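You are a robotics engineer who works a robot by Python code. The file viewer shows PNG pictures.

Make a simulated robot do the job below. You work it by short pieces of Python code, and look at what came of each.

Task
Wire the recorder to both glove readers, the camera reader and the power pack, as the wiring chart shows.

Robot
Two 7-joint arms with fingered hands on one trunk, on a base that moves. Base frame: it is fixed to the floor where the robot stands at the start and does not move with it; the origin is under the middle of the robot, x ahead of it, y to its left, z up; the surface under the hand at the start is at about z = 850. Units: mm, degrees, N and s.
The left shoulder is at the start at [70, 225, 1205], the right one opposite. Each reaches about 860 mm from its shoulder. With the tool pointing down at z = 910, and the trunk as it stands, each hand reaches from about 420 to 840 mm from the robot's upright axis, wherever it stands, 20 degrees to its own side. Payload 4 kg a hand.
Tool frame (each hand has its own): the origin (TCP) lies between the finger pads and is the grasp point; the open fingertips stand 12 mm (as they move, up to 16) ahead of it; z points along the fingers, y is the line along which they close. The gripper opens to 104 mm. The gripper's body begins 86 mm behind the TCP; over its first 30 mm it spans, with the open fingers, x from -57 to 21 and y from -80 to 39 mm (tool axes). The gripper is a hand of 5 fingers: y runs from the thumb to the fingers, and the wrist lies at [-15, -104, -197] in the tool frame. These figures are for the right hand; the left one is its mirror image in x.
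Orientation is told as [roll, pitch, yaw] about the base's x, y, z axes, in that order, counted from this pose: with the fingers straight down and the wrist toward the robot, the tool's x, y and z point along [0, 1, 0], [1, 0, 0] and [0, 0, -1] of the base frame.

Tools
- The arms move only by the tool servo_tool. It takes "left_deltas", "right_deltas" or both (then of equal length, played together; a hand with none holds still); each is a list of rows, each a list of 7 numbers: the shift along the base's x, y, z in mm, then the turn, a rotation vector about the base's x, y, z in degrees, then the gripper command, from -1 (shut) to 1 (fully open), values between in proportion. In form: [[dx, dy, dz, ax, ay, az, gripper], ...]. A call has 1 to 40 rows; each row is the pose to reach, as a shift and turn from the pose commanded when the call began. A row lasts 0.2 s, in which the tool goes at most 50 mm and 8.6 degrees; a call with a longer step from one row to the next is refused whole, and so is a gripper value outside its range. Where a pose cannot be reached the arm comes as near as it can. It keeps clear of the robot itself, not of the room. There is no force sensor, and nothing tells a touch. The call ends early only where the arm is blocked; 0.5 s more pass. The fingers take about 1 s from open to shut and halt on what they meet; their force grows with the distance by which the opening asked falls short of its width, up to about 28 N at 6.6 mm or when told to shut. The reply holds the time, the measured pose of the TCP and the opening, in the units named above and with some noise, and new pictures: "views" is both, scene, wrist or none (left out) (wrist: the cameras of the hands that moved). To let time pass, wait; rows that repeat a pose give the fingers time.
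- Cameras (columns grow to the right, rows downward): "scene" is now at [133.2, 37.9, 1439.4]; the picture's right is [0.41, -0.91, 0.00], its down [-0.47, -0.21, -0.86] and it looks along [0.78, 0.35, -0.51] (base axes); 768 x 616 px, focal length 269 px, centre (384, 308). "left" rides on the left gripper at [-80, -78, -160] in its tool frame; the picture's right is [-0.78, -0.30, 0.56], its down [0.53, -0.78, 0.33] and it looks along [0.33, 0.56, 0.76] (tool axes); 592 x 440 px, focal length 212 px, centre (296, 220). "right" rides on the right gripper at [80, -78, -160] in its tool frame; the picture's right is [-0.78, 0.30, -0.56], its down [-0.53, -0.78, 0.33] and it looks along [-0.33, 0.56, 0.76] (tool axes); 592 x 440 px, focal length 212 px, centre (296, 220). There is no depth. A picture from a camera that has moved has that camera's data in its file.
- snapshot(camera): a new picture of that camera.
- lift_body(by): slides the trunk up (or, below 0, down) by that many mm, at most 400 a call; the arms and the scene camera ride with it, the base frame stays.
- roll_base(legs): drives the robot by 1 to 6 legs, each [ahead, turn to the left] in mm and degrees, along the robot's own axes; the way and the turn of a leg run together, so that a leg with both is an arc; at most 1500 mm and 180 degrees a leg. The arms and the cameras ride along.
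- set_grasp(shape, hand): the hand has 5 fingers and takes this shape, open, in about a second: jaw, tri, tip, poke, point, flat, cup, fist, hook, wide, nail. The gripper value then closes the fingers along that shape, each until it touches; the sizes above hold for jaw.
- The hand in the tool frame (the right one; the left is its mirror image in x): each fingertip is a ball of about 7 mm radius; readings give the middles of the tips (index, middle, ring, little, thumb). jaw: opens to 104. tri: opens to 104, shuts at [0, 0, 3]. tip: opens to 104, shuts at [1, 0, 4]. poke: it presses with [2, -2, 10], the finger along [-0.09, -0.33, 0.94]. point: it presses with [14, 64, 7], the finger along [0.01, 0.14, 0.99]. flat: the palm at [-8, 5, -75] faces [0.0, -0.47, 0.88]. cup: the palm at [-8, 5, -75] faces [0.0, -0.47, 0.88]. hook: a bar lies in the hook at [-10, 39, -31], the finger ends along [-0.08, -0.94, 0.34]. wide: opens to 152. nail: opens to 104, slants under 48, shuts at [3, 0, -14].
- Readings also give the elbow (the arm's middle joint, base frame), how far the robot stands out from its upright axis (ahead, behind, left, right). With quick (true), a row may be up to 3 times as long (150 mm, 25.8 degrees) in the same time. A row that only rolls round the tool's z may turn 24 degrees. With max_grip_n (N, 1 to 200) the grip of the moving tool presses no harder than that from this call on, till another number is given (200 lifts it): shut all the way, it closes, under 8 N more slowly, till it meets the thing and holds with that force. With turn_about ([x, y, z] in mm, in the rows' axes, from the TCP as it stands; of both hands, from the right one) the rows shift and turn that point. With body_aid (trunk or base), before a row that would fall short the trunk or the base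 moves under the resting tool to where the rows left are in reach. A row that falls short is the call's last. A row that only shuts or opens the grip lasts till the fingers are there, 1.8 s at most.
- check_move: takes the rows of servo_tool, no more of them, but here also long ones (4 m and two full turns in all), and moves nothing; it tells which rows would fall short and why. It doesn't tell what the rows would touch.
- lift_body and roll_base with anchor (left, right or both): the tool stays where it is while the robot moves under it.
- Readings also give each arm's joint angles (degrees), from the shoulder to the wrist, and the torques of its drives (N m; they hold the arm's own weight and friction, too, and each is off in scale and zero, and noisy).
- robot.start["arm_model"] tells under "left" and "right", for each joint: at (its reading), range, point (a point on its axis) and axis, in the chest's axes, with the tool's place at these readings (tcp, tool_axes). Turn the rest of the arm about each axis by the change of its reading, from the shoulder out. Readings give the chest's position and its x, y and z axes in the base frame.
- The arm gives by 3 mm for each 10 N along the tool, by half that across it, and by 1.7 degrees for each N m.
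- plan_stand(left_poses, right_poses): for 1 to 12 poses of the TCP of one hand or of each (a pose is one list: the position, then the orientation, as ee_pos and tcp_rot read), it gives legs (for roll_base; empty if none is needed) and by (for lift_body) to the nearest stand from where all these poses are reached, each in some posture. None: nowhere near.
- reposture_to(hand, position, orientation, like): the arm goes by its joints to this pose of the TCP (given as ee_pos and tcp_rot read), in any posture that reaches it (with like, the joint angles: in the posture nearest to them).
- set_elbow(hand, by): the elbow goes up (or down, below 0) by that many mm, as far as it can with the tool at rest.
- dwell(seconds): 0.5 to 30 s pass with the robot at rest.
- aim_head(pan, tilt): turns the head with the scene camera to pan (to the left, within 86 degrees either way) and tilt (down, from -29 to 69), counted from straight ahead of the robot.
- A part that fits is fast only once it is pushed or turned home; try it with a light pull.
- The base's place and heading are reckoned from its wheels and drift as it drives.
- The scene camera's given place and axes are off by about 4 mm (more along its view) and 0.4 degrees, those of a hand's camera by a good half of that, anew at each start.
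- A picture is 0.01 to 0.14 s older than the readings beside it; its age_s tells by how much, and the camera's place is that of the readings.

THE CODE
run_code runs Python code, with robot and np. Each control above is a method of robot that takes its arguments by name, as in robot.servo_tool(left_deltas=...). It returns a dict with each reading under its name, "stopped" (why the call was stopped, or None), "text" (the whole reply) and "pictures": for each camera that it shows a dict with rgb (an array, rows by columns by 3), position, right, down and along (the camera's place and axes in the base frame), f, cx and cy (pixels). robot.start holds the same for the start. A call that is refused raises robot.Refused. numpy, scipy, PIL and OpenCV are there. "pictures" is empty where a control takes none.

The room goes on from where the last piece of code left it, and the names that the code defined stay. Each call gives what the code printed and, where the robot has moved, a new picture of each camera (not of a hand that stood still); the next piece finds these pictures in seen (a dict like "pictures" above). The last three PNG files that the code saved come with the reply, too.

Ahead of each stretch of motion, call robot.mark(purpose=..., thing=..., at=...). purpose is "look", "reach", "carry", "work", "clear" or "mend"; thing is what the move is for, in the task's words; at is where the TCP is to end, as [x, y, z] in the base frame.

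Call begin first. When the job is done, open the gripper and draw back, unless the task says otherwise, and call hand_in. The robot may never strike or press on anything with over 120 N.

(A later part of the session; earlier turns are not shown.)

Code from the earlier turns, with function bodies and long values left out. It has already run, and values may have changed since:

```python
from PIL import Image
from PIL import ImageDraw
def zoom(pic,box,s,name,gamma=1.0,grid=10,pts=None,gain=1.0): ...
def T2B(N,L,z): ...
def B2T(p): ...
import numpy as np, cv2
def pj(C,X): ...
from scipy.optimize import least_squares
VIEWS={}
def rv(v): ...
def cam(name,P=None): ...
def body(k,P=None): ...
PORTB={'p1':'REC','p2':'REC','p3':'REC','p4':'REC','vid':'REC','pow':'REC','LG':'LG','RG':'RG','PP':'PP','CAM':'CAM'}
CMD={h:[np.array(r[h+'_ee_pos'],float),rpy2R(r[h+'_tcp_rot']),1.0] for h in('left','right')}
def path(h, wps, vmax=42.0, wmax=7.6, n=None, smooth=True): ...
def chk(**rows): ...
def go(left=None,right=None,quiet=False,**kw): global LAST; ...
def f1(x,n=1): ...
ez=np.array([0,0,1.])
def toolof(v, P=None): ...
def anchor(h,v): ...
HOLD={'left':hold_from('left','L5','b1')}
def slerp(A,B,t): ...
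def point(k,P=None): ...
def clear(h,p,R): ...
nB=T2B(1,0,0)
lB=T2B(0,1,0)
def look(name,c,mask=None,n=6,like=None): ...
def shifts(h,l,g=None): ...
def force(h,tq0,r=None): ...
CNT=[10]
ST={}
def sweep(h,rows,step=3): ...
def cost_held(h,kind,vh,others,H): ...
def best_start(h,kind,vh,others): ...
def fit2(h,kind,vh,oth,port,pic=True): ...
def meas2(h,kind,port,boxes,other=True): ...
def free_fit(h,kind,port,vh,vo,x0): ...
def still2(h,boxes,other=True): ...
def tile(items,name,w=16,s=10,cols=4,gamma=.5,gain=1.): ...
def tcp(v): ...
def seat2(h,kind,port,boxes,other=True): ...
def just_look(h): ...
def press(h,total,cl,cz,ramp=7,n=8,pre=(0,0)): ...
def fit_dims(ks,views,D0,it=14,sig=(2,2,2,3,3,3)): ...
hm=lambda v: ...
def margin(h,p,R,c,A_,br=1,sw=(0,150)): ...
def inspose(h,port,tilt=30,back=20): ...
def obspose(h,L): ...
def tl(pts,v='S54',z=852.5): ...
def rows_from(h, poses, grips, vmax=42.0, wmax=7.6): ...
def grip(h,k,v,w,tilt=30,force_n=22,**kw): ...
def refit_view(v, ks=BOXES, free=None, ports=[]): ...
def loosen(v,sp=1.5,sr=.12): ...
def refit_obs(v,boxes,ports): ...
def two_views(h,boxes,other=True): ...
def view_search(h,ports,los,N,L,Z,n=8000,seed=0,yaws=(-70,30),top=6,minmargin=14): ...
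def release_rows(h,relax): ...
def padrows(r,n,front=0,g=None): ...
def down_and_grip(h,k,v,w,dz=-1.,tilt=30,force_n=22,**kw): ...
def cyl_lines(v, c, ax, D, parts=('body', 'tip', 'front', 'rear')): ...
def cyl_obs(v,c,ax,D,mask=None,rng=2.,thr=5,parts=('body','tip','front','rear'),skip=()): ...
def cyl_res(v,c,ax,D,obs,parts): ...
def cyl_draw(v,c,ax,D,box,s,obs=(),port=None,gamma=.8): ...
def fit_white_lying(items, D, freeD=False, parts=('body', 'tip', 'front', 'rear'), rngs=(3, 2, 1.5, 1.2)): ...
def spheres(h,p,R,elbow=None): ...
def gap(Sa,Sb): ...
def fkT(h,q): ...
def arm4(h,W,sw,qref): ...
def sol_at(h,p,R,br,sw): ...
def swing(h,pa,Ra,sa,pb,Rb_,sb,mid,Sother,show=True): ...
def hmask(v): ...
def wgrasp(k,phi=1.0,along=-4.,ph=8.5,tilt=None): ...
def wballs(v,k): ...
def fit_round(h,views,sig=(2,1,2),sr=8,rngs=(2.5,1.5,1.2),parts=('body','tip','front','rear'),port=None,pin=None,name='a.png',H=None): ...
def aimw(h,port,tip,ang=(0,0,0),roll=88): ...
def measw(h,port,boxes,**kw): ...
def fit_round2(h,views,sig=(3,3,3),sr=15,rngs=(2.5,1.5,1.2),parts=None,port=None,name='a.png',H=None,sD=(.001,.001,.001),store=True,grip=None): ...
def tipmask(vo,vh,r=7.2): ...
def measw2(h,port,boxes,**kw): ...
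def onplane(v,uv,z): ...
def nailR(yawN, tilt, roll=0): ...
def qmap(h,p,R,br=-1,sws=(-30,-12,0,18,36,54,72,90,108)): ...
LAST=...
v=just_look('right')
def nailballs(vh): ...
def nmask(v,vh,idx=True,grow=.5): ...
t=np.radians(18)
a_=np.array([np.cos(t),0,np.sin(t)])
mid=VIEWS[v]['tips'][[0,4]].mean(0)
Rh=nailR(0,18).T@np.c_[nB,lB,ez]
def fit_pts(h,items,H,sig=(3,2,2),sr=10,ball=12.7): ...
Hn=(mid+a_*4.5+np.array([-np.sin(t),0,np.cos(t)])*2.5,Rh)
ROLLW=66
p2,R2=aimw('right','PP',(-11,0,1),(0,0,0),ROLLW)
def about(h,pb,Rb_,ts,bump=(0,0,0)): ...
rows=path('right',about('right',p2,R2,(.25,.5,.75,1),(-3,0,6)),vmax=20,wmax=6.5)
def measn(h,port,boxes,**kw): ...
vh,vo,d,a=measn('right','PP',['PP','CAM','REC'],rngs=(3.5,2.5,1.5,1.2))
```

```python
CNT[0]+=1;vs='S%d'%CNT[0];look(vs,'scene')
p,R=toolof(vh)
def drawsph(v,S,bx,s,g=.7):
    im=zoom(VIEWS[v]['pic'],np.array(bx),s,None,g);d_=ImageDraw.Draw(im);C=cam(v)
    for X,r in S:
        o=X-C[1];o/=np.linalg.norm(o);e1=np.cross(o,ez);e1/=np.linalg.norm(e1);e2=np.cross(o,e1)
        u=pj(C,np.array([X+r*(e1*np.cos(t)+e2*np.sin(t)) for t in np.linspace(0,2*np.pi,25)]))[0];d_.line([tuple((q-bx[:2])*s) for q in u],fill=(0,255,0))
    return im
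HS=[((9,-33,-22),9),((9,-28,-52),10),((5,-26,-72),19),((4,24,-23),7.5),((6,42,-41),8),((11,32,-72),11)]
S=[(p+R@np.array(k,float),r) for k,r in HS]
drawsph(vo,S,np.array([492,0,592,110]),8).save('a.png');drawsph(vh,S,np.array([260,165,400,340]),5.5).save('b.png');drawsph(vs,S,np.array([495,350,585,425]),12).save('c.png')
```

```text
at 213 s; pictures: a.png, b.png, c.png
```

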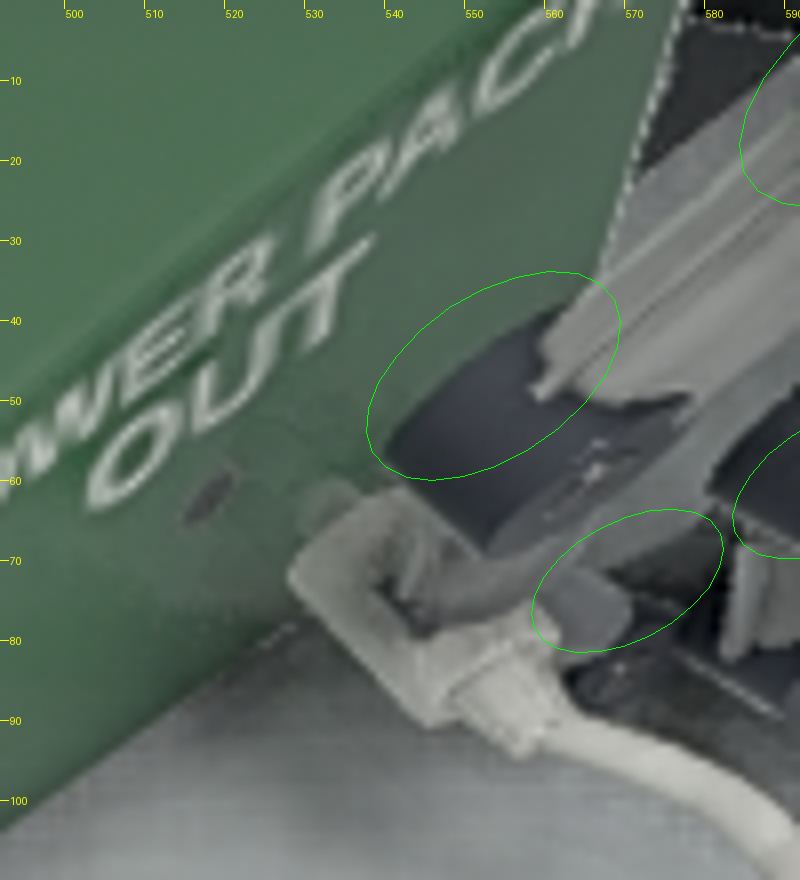

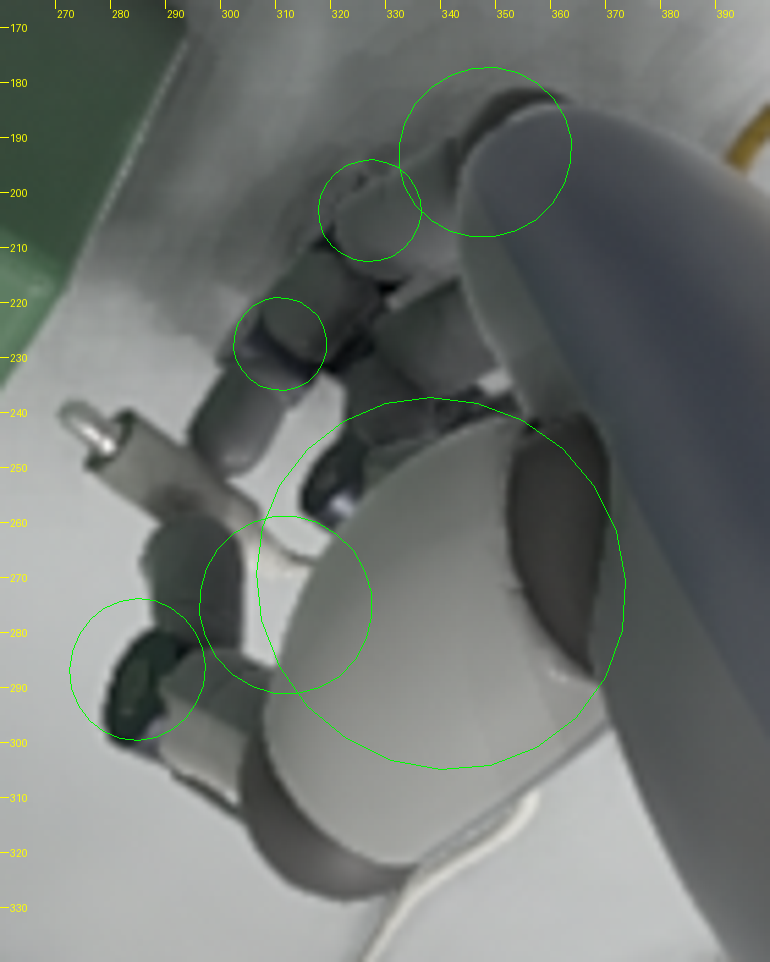

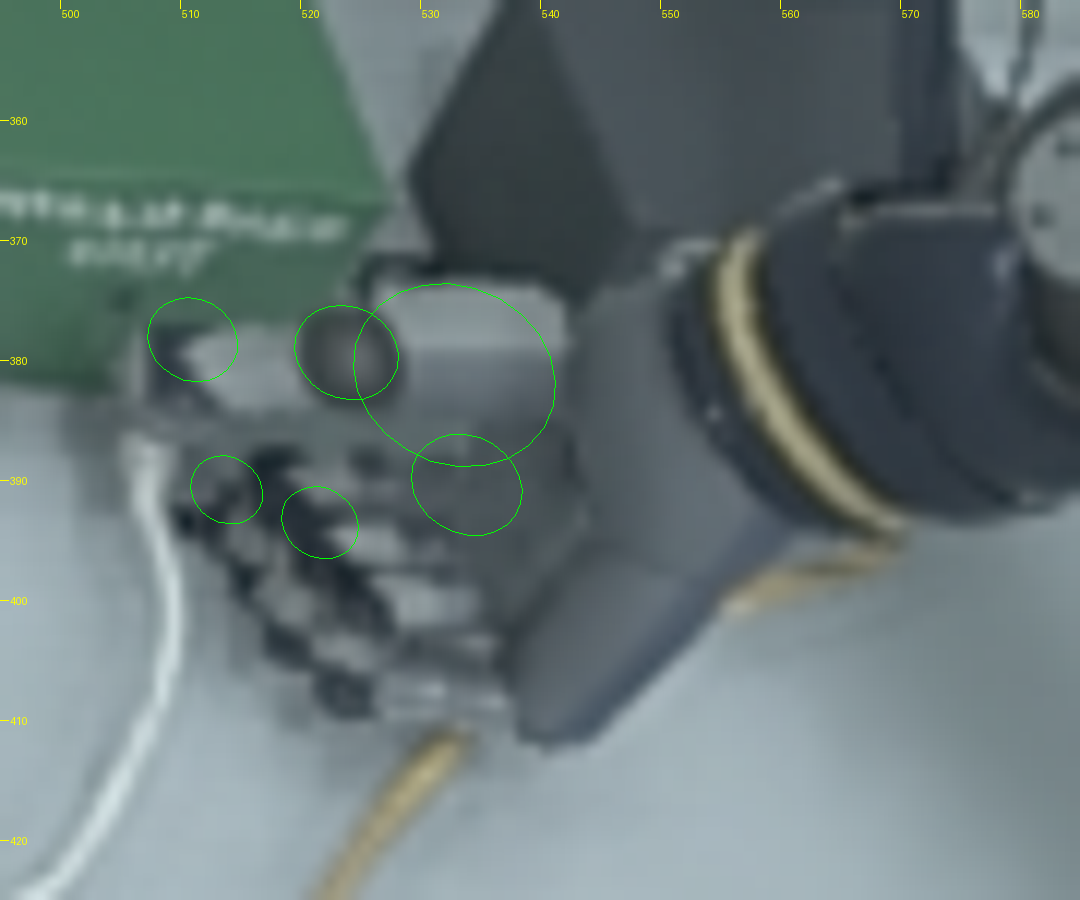

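```python
def tri(items):
    r=least_squares(lambda X:np.concatenate([pj(cam(v),np.array([X]))[0][0]-uv for v,uv in items]),p.copy());return r.x,r.fun
for nm,it in dict(IP=[(vh,(289,292)),(vo,(556,54)),(vs,(510.3,380.3))],MCP=[(vh,(324,309)),(vs,(523.6,379.5))],base=[(vh,(358,264)),(vs,(538,381))]).items():
    X,e=tri([(v_,np.array(u,float)) for v_,u in it]);print(nm,f1(R.T@(X-p)),f1(e))
```

```text
IP [2.4, -34.1, -19.8] [1.0, -0.0, -0.9, -0.5, -0.0, -0.0]
MCP [-4.5, -44.4, -53.8] [-0.4, 0.1, 1.0, 1.2]
base [4.8, -24.7, -85.4] [-0.2, 0.0, 0.8, 0.6]
at 213 s; pictures: none, as the robot has not moved
```

```python
anchor('right',vh)
def clearn(p,R):
    K=[((2.4,-34,-20),8),((-4.5,-44,-54),13),((4.8,-25,-85),16),((4,24,-23),7.5),((6,42,-41),8),((11,32,-72),11)]
    for k,r in K: X=B2T(p+R@np.array(k,float));print('  ',k,'before face',round(927.8-X[0]-r,1),'L',round(X[1]),'z',round(X[2]),'over table',round(X[2]-850-r,1))
p2,R2=aimw('right','PP',(-8,0,0),(0,0,-2.5),ROLLW);print(f1(B2T(p2)),[f1(B2T(R2[:,i]),2) for i in range(3)]);clear('right',p2,R2);clearn(p2+nB*17,R2)
rows=path('right',[(p2,R2,None)],vmax=4,wmax=4);print(len(rows))
robot.mark(purpose='carry',thing='white lead: plug to the POWER PACK socket',at=p2.tolist())
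go(right=rows)
def boxmask(v,k,grow=1.):
    c,Rb,hh,_=body(k);P=np.array([c+Rb@((hh+grow)*[a,b,d]) for a in(-1,1) for b in(-1,1) for d in(-1,1)]);u,z=pj(cam(v),P)
    if (z<10).any(): return np.zeros((440,592),bool)
    m=np.zeros((440,592),np.uint8);cv2.fillConvexPoly(m,cv2.convexHull(np.round(u-.5).astype(np.int32)),1);return m>0
def measn(h,port,boxes,**kw):
    vh,vo=two_views(h,boxes);print(' TCP',f1(B2T(toolof(vh)[0]),2));m=nmask(vh,vh)
    if B2T(cam(vh)[1])[0]>929: m=m|boxmask(vh,PORTB[port],.3)
    return (vh,vo)+fit_round2(h,[(vh,m),(vo,nmask(vo,vh,False,0))],port=port,**kw)[:2]
def nailballs(vh):
    ti,tt=VIEWS[vh]['tips'][[0,4]];IP=np.array([2.4,-34.1,-19.8])+(tt-[3.3,-12.8,-15.2])*[0,1,0]
    th=[(tt+(IP-tt)*s,7.+1.*s) for s in np.arange(0,1.01,.2)]+[(IP+np.array([-7,-10,-34])*s,8.5+2*s) for s in np.arange(0,1.01,.25)]
    ix=[(ti+np.array([1,14,-10])*s,6.8) for s in np.arange(0,1.01,.25)]+[(ti+np.array([1,14,-10])+np.array([2,18,-17])*s,7.5) for s in np.arange(0,1.01,.25)]
    p,R=toolof(vh);return [(p+R@X,r) for X,r in th],[(p+R@X,r) for X,r in ix],[(p+R@np.array([0,-34,-70]),17)]
vh,vo,d,a=measn('right','PP',['PP','CAM','REC'],rngs=(3,2,1.5,1.2))
```

```text
anchor shift [0.64, -0.60, 0.20] [0.33, -0.16, -0.49]
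[889.6, -297.3, 887.4] ['[1.00, 0.05, 0.03]', '[0.04, -0.37, -0.93]', '[-0.03, 0.93, -0.37]']
 knuckles over table [11.5, 11.0, 16.3, 27.1, 26.4, 28.7, 30.7, 40.1, 20.1] camera [971.4, -412.8, 1021.7]
   (2.4, -34, -20) before face 11.6 L -303 z 926 over table 68.4
   (-4.5, -44, -54) before face 12.8 L -331 z 948 over table 85.2
   (4.8, -25, -85) before face -1.3 L -367 z 942 over table 76.5
   (4, 24, -23) before face 7.9 L -327 z 874 over table 16.3
   (6, 42, -41) before face 4.1 L -351 z 864 over table 5.9
   (11, 32, -72) before face -4.5 L -375 z 885 over table 23.9
6
right t 214.5 pos [929.2, -111.6, 886.9] T [888.8, -293.2, 886.9] rot [4.3, 67.8, -71.2] dev(T) [-0.9, 4.1, -0.5] [-0.2, -0.1, 0.8] gap 7.2
   q [16.1, 51.7, -14.4, 66.2, 85.6, -79.3, 86.0] tq [9.98, 13.34, 5.29, 4.56, 0.57, 0.18, 0.01] tips [3.1, 9.9, -12.9] [3.3, -12.8, -15.2] chest z 1314.8
n 159 median 0.38 >3: 3 step 0.001
v_R93 0.08 -0.02 0.07 0.65 -2.00 0.10 +- 0.02 0.08 0.02 0.17 0.06 0.07
L93 pow [-0.01, -0.06] [0.06, 0.06] [-68.6, 18.6]
n 93 median 0.19 >3: 0 step 0.045
v_L93 -0.00 -0.03 -0.02 1.25 -1.31 0.40 +- 0.07 0.10 0.06 0.47 0.49 0.64
 true-cmd [-0.23, 1.38, -0.37]
 TCP [889.40, -295.87, 886.98]
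 x [0.43, -0.55, -0.03, -0.96, -1.15, 0.00, -0.00, 0.00] n [10, 28] median px 0.08 balls in plug frame [-2.7, -10.8, 3.5, -4.1, 11.8, 6.7] plug in tool [7.0, -0.5, -9.3]
 tip rel. PP: N,L,z [-7.75, 0.94, -1.10] turn about L,z [0.6, -3.3]
at 215 s; pictures: scene, right, a.png
```

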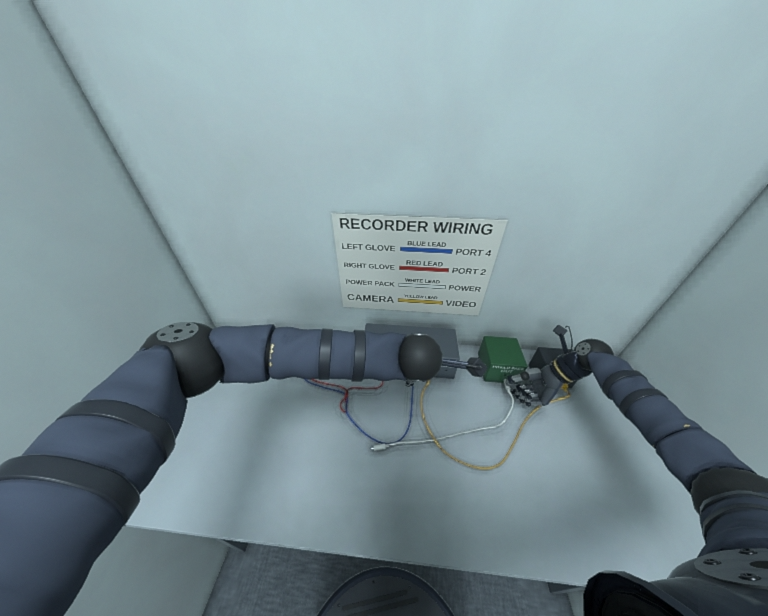

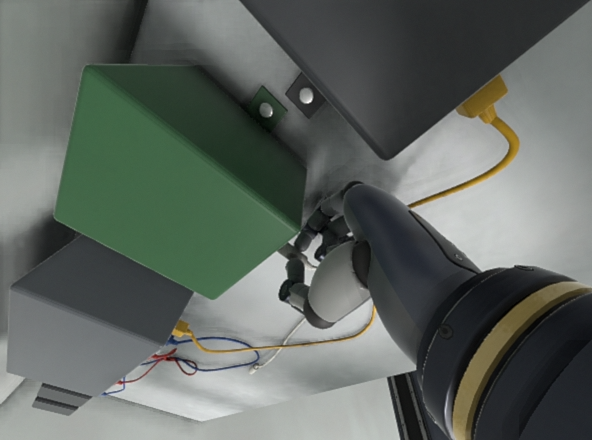

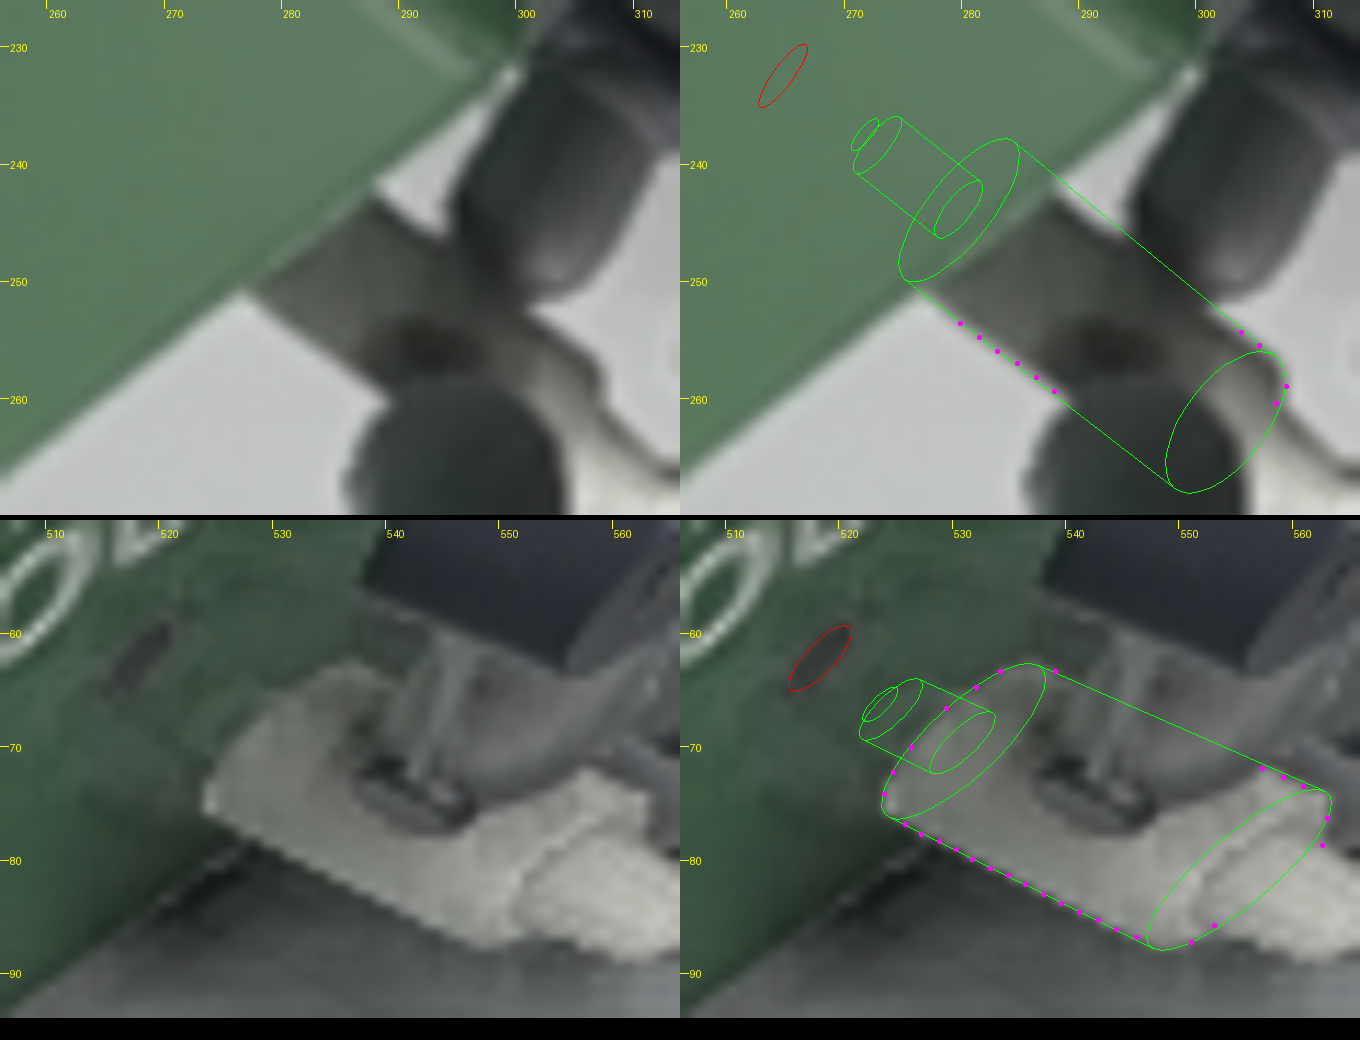

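```python
anchor('right',vh)
dl=np.array([-1.5,0,0])-d
robot.mark(purpose='carry',thing='white lead: plug to the POWER PACK socket',at=(CMD['right'][0]+T2B(*dl)).tolist())
go(right=shifts('right',[dl*[.35,.6,.6],dl*[.75,1,1],dl]))
vh,vo,d,a=measn('right','PP',['PP','CAM','REC'],rngs=(2,1.5,1.2),sig=(.7,.7,.7),sr=2)
```

```text
anchor shift [-0.23, 1.38, -0.37] [-0.04, -0.09, 0.58]
right t 215.4 pos [937.0, -111.3, 886.7] T [896.5, -294.4, 886.7] rot [4.4, 67.9, -71.2] dev(T) [0.8, 2.4, -1.4] [-0.0, -0.0, 0.1] gap 7.5
   q [17.8, 51.2, -14.9, 64.4, 85.2, -79.9, 85.4] tq [10.51, 13.01, 5.1, 4.5, 0.6, 0.05, -0.03] tips [3.1, 9.9, -12.9] [3.3, -12.8, -15.2] chest z 1314.8
n 160 median 0.32 >3: 3 step 0.0
v_R94 -0.00 0.05 0.04 0.65 -0.66 1.46 +- 0.02 0.08 0.02 0.18 0.06 0.08
L94 pow [-0.01, -0.03] [0.06, 0.06] [-67.7, 18.8]
n 89 median 0.17 >3: 2 step 0.006
v_L94 -0.01 -0.01 -0.02 1.28 -1.27 0.51 +- 0.07 0.10 0.06 0.46 0.49 0.64
 true-cmd [0.15, -0.27, 0.22]
 TCP [895.80, -297.08, 888.30]
 x [-0.11, 0.26, 0.07, -1.19, 1.05, 0.00, -0.00, 0.00] n [5, 27] median px 0.12 balls in plug frame [-2.8, -11.0, 3.5, -3.6, 11.6, 6.7] plug in tool [6.9, -0.8, -9.3]
 tip rel. PP: N,L,z [-1.48, -0.51, 1.07] turn about L,z [-0.9, -4.0]
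at 215 s; pictures: scene, right, a.png
```

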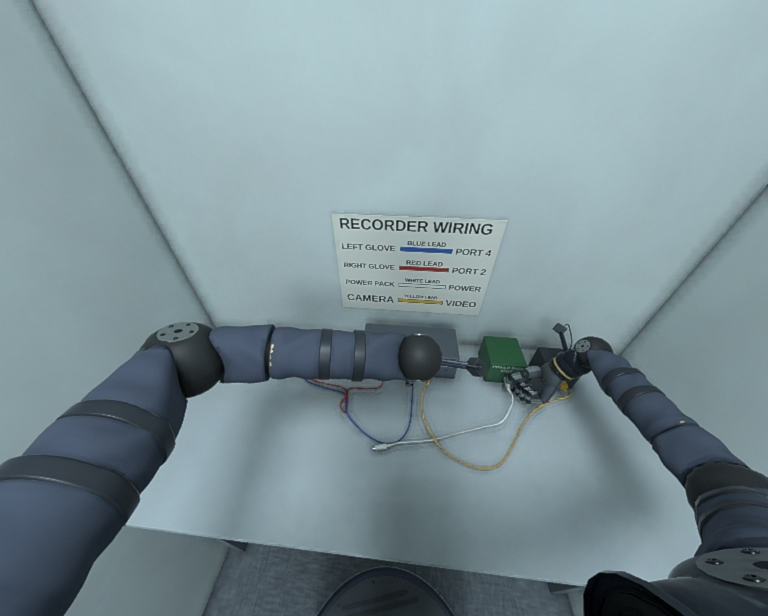

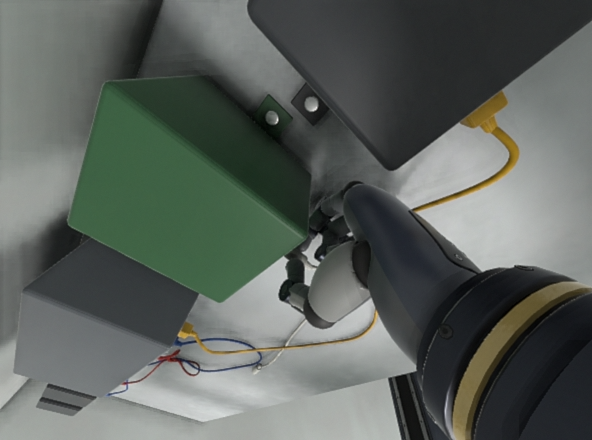

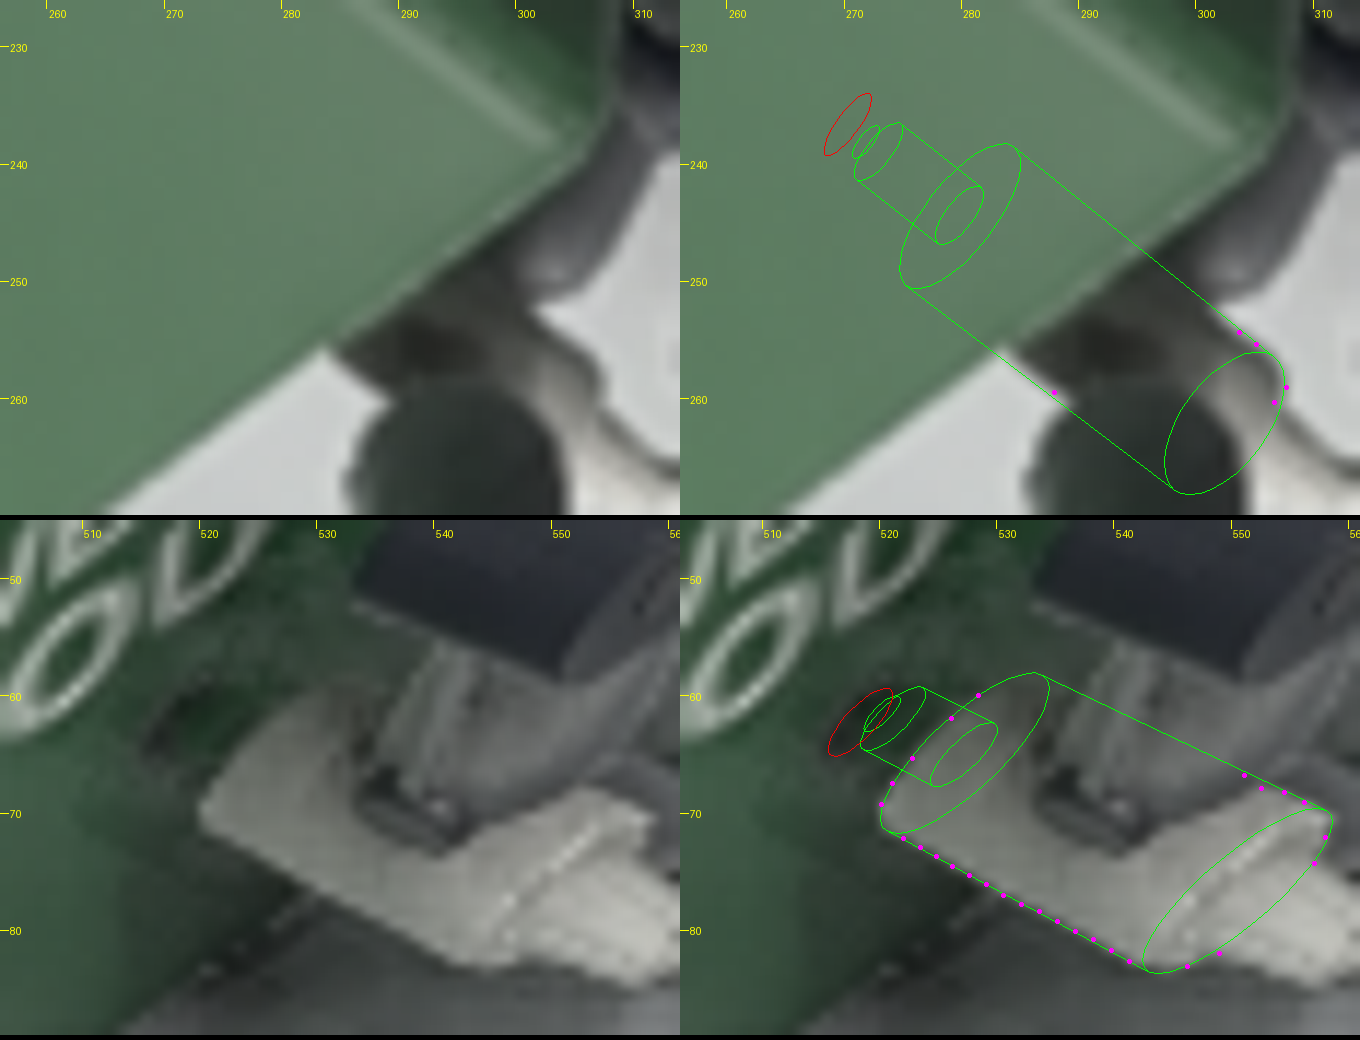

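```python
anchor('right',vh)
ST['tq0']=np.array(LAST['right_joint torques']);ST['p0']=CMD['right'][0]+T2B(-d[0],.35,-.6)
robot.mark(purpose='work',thing='white lead: press the plug into the POWER PACK socket',at=(ST['p0']+9*nB).tolist())
go(right=shifts('right',[(1,.35,-.6),(2.5,.35,-.6),(4,.35,-.6),(5.5,.35,-.6)]));print(' force',f1(force('right',ST['tq0'])[0]))
H1=(HOLD['right'][0].copy(),HOLD['right'][1].copy())
vh,vo,d,a=measn('right','PP',['PP','CAM','REC'],rngs=(2.5,1.5,1.2),sig=(1.5,.7,.7),sr=3)
```

```text
anchor shift [0.15, -0.27, 0.22] [-0.03, 0.01, -0.07]
right t 216.6 pos [943.2, -111.0, 887.7] T [902.6, -295.3, 887.7] rot [4.5, 67.8, -71.2] dev(T) [1.3, 1.4, 0.0] [-0.1, -0.1, 0.1] gap 7.4
   q [19.6, 50.5, -15.5, 62.4, 84.6, -80.4, 84.6] tq [11.61, 12.94, 5.42, 4.49, 0.69, 0.24, -0.01] tips [3.1, 9.9, -12.9] [3.3, -12.8, -15.2] chest z 1314.8
 force [0.9, 0.1, 0.5]
n 156 median 0.31 >3: 6 step 0.0
v_R95 0.05 0.10 0.02 -0.28 -1.72 0.64 +- 0.02 0.08 0.02 0.17 0.06 0.08
L95 pow [0.02, -0.00] [0.06, 0.06] [-66.1, 18.1]
n 90 median 0.14 >3: 1 step 0.006
v_L95 -0.01 0.02 0.00 1.10 -1.32 1.09 +- 0.07 0.09 0.06 0.46 0.49 0.64
 true-cmd [0.66, -0.77, -0.04]
 TCP [901.96, -297.50, 887.66]
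 x [-1.26, -0.19, -1.97, -3.35, 0.67, 0.00, -0.00, 0.00] n [0, 21] median px 0.06 balls in plug frame [-1.3, -10.8, 5.6, -1.7, 11.8, 8.8] plug in tool [5.9, -0.6, -7.2]
 tip rel. PP: N,L,z [3.43, -0.22, 0.25] turn about L,z [-2.9, -6.7]
at 217 s; pictures: scene, right, a.png
```

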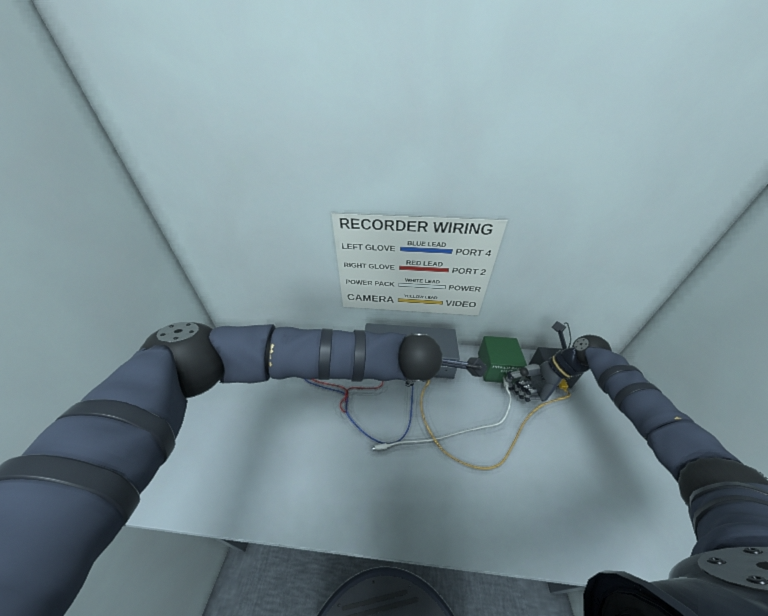

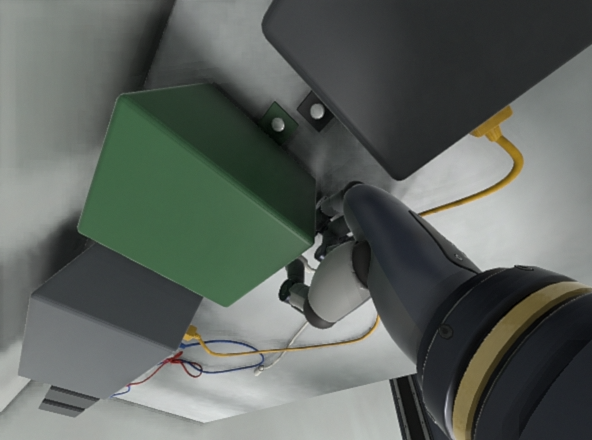

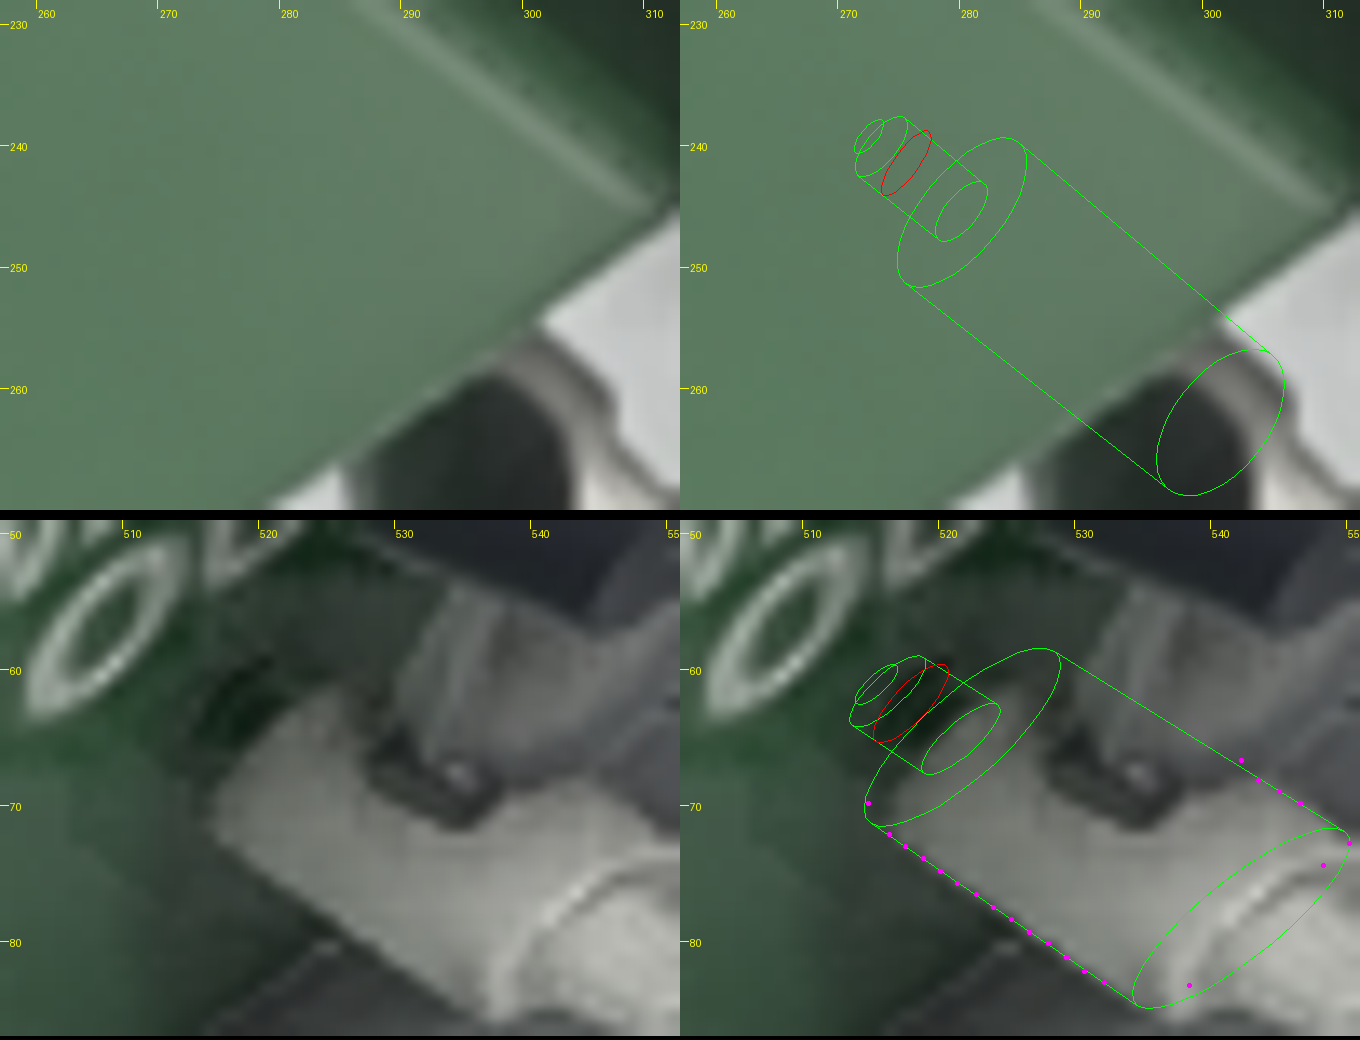

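```python
ims=[zoom(VIEWS[v_]['pic'],np.array([508,50,568,98]),11,None,.55) for v_ in ('L94','L95')]
ims2=[zoom(VIEWS[v_]['pic'],np.array([278,240,328,280]),13.2,None,.55) for v_ in ('R94','R95')]
W=Image.new('RGB',(1320,1056))
for i in range(2): W.paste(ims[i],(660*i,0));W.paste(ims2[i],(660*i,528))
W.save('b.png')
X=point('PP');u=pj(cam('L95'),np.array([X,X+nB,X+lB,X+ez]))[0];print(u[0],u[1:]-u[0])
u=pj(cam('R95'),np.array([X-30*nB,X-29*nB,X+lB-30*nB,X+ez-30*nB]))[0];print(u[0],u[1:]-u[0])
```

```text
[518.   62.5] [[-0.8 -0.3]
 [-1.   0.8]
 [ 0.1 -0.8]]
[301.9 260. ] [[-0.8 -0.6]
 [-0.8  0.5]
 [-0.1  0.8]]
at 217 s; pictures: b.png
```

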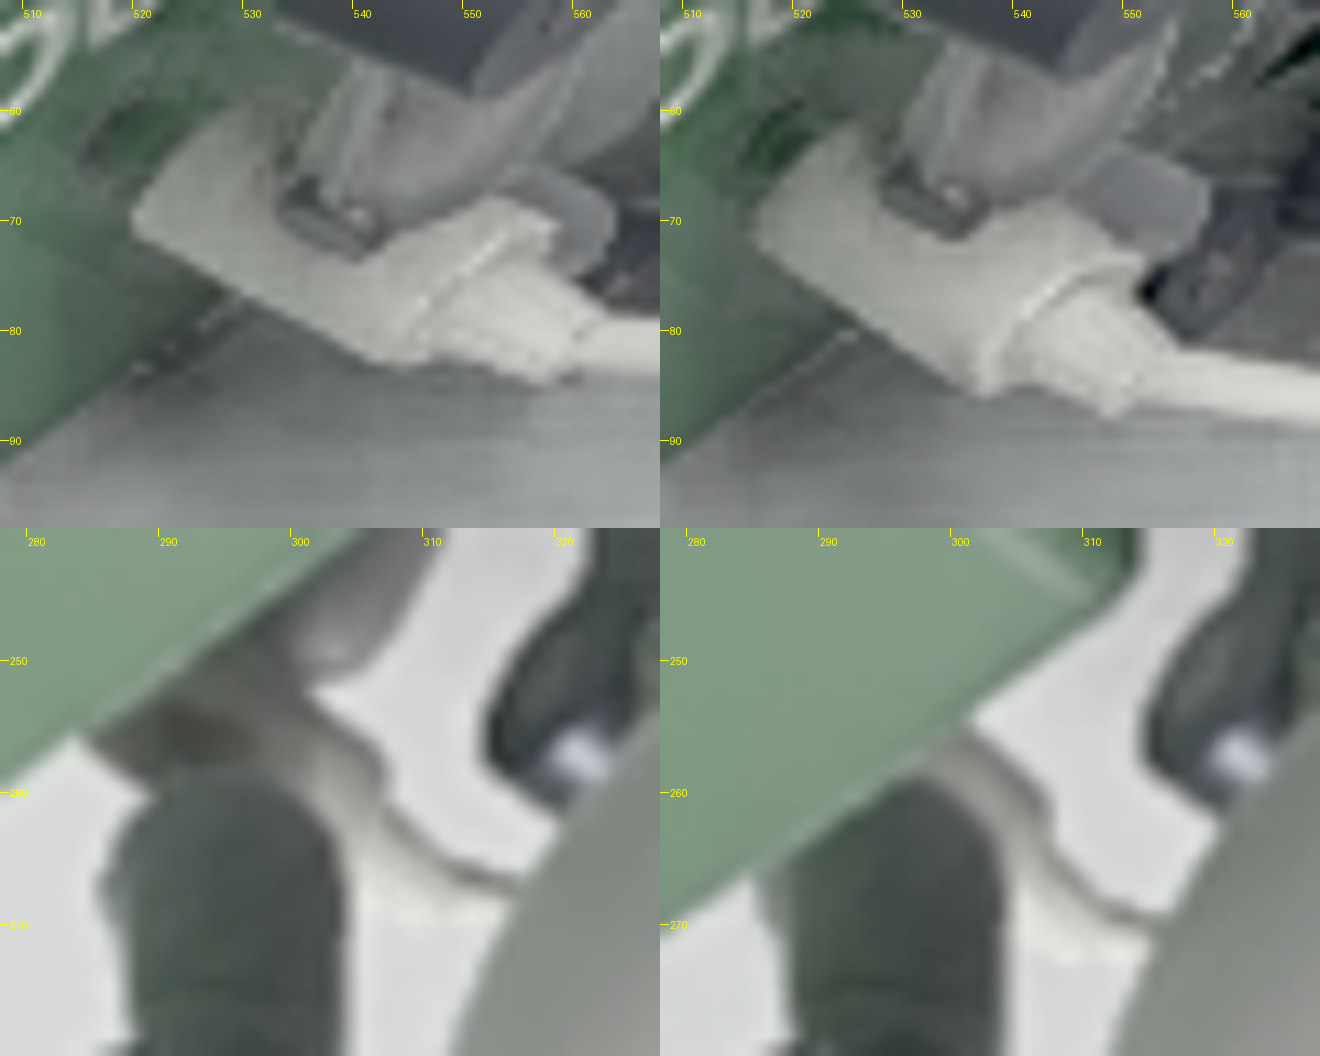

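```python
anchor('right',vh)
zt=B2T(CMD['right'][1][:,2]);dl=-zt*4.2+[-1,0,0];print(dl)
robot.mark(purpose='mend',thing='white lead: straighten the plug in the POWER PACK socket',at=(CMD['right'][0]+T2B(*dl)).tolist())
go(right=shifts('right',[dl*[.5,.25,.25],dl*[1,.6,.6],dl,dl]),max_grip_n=14);print(' force',f1(force('right',ST['tq0'])[0]))
vh,vo=two_views('right',['PP','CAM','REC']);print(' TCP',f1(B2T(toolof(vh)[0]),2))
def pair(vs_,port='PP',name='b.png',g=.55):
    W=Image.new('RGB',(660*len(vs_),1056))
    for i,(a,b) in enumerate(vs_):
        u=pj(cam(b),np.array([point(port)-nB*20]))[0][0].round().astype(int)
        W.paste(zoom(VIEWS[b]['pic'],np.r_[u-[30,24],u+[30,24]],11,None,g),(660*i,0));W.paste(zoom(VIEWS[a]['pic'],np.array([272,234,327,278]),12,None,g),(660*i,528))
    W.save(name)
pair([('R95','L95'),(vh,vo)])
```

```text
anchor shift [0.66, -0.77, -0.04] [-0.04, -0.03, 0.03]
[-0.8 -3.9  1.6]
right t 217.9 pos [941.7, -114.5, 888.6] T [900.5, -298.5, 888.6] rot [4.3, 67.9, -71.2] dev(T) [-0.7, 2.9, -0.6] [0.0, 0.0, 0.2] gap 3.0
   q [19.1, 51.0, -15.1, 62.6, 85.0, -80.5, 84.4] tq [10.58, 13.5, 5.12, 4.7, 0.63, 0.07, -0.05] tips [3.8, 4.9, -15.5] [2.3, -7.1, -16.4] chest z 1314.8
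 force [-0.0, -0.2, 0.5]
n 159 median 0.34 >3: 3 step 0.0
v_R96 0.03 0.08 -0.10 0.75 -1.25 1.06 +- 0.02 0.08 0.02 0.17 0.06 0.08
L96 pow [0.01, -0.01] [0.06, 0.06] [-66.8, 17.9]
n 91 median 0.13 >3: 1 step 0.014
v_L96 -0.01 -0.00 -0.02 1.20 -1.30 0.70 +- 0.07 0.09 0.06 0.46 0.49 0.63
 true-cmd [-0.91, 0.04, 0.16]
 TCP [900.22, -301.35, 889.40]
at 218 s; pictures: scene, right, b.png
```

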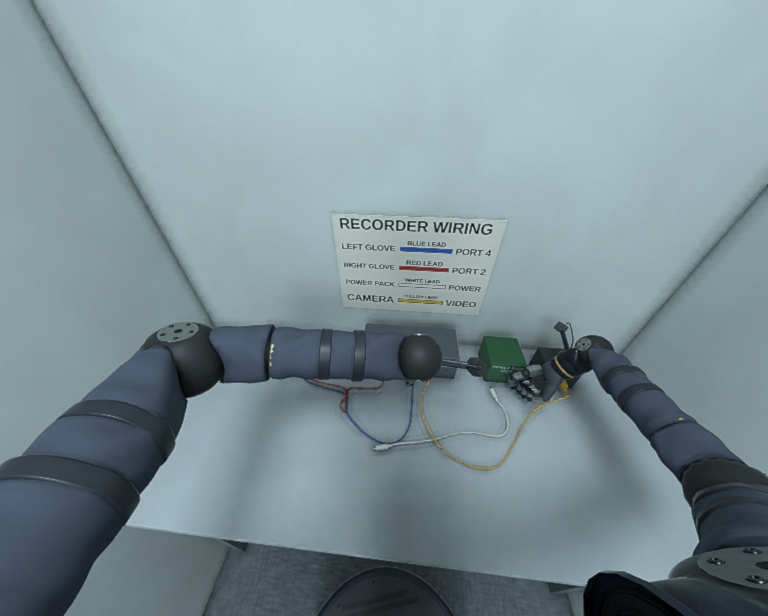

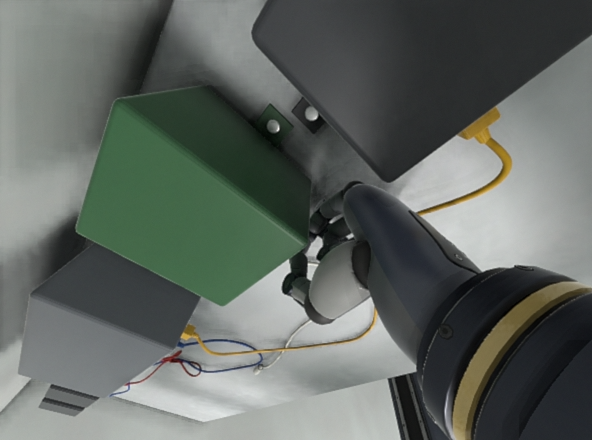

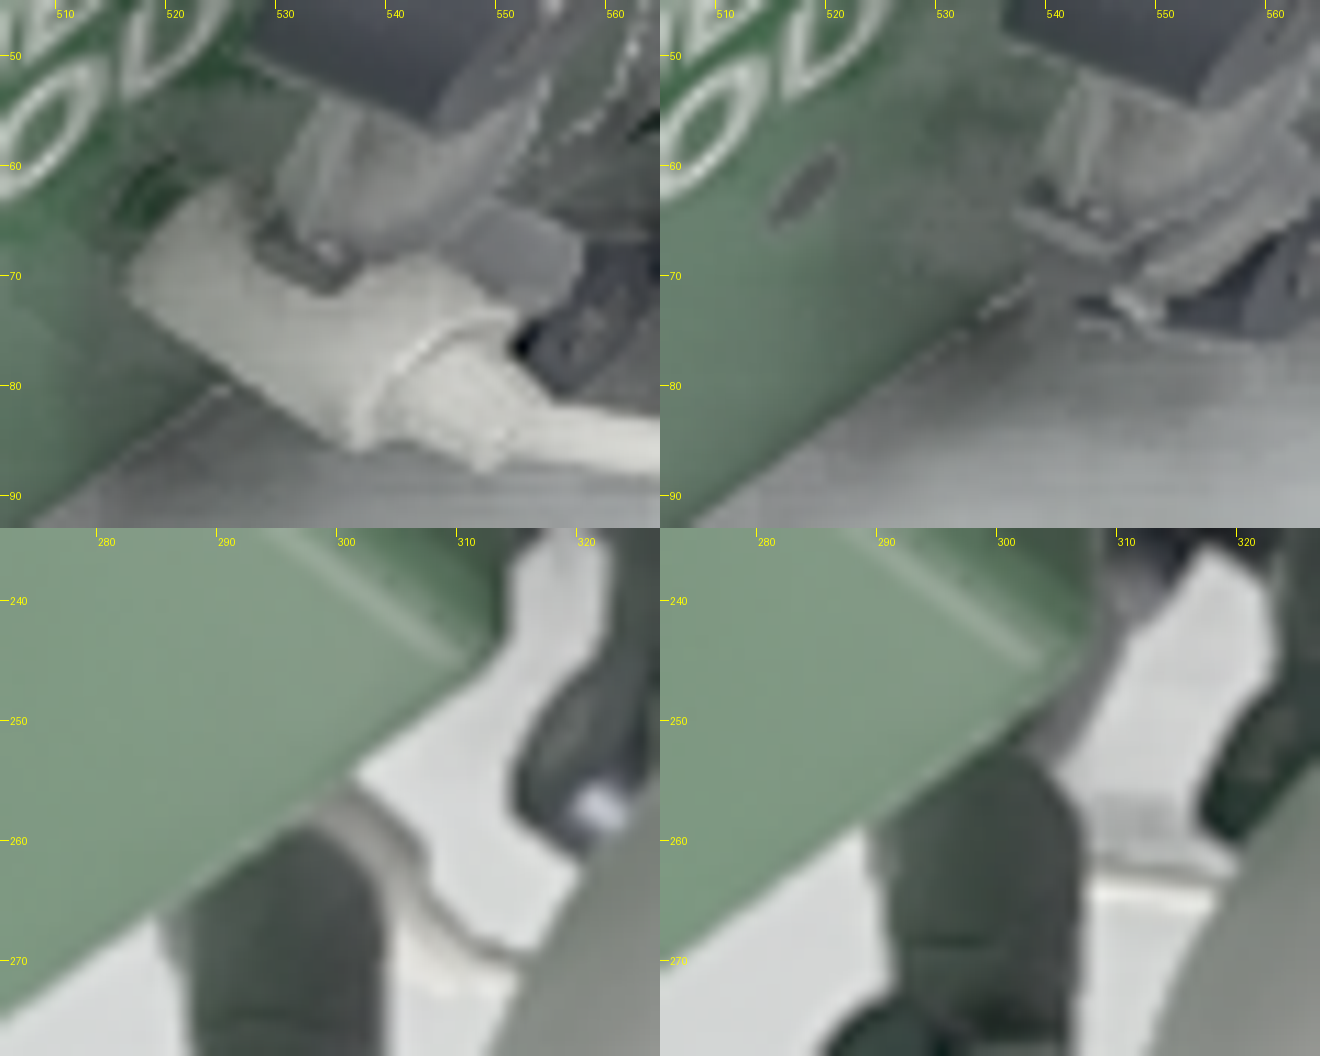

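```python
vs_=[k for k in VIEWS if k[0]=='R' and k[1:].isdigit() and 64<=int(k[1:])<=75]
W=Image.new('RGB',(340*4,300*3))
for i,v_ in enumerate(vs_[:12]):
    p,R=toolof(v_);t=VIEWS[v_]['tips'];print(v_,f1(B2T(p)),f1(t[0]),f1(t[4]))
    im=zoom(VIEWS[v_]['pic'],np.array([252,230,320,290]),5,None,.7);ImageDraw.Draw(im).text((150,20),v_,fill=(255,0,0));W.paste(im,(340*(i%4),300*(i//4)))
W.save('a.png')
zoom(VIEWS['L96']['pic'],np.array([440,40,592,200]),6,'b.png',.7);
```

```text
R64 [897.0, -94.9, 894.3] [1.1, 12.1, 2.6] [1.2, -9.5, 0.8]
R65 [903.8, -94.4, 895.3] [0.8, 13.0, 3.1] [-0.1, -9.8, 1.3]
R66 [910.1, -96.3, 894.8] [0.8, 13.0, 3.1] [-0.5, -9.6, 1.5]
R67 [907.9, -95.6, 894.6] [1.6, 11.9, 3.2] [1.5, -9.5, 1.2]
R68 [574.4, 95.8, 883.4] [-0.4, 18.1, 4.3] [0.7, -19.4, 2.9]
R69 [575.2, 96.7, 862.4] [1.1, 9.1, 3.4] [2.4, -13.7, 3.0]
R70 [884.0, -463.7, 893.1] [1.0, 8.6, 5.4] [2.4, -13.7, 3.0]
R71 [891.6, -461.4, 891.1] [1.0, 8.6, 5.4] [2.4, -13.7, 3.0]
R72 [896.0, -461.6, 891.6] [1.0, 8.6, 5.4] [0.8, -14.2, 3.5]
R73 [903.6, -461.5, 891.8] [1.0, 8.6, 5.4] [0.3, -12.6, 1.7]
R74 [909.2, -462.6, 892.0] [1.4, 10.0, 5.1] [-0.6, -11.8, 1.7]
R75 [907.0, -461.2, 891.6] [1.0, 8.4, 5.1] [1.0, -13.1, 2.2]
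at 218 s; pictures: a.png, b.png
```

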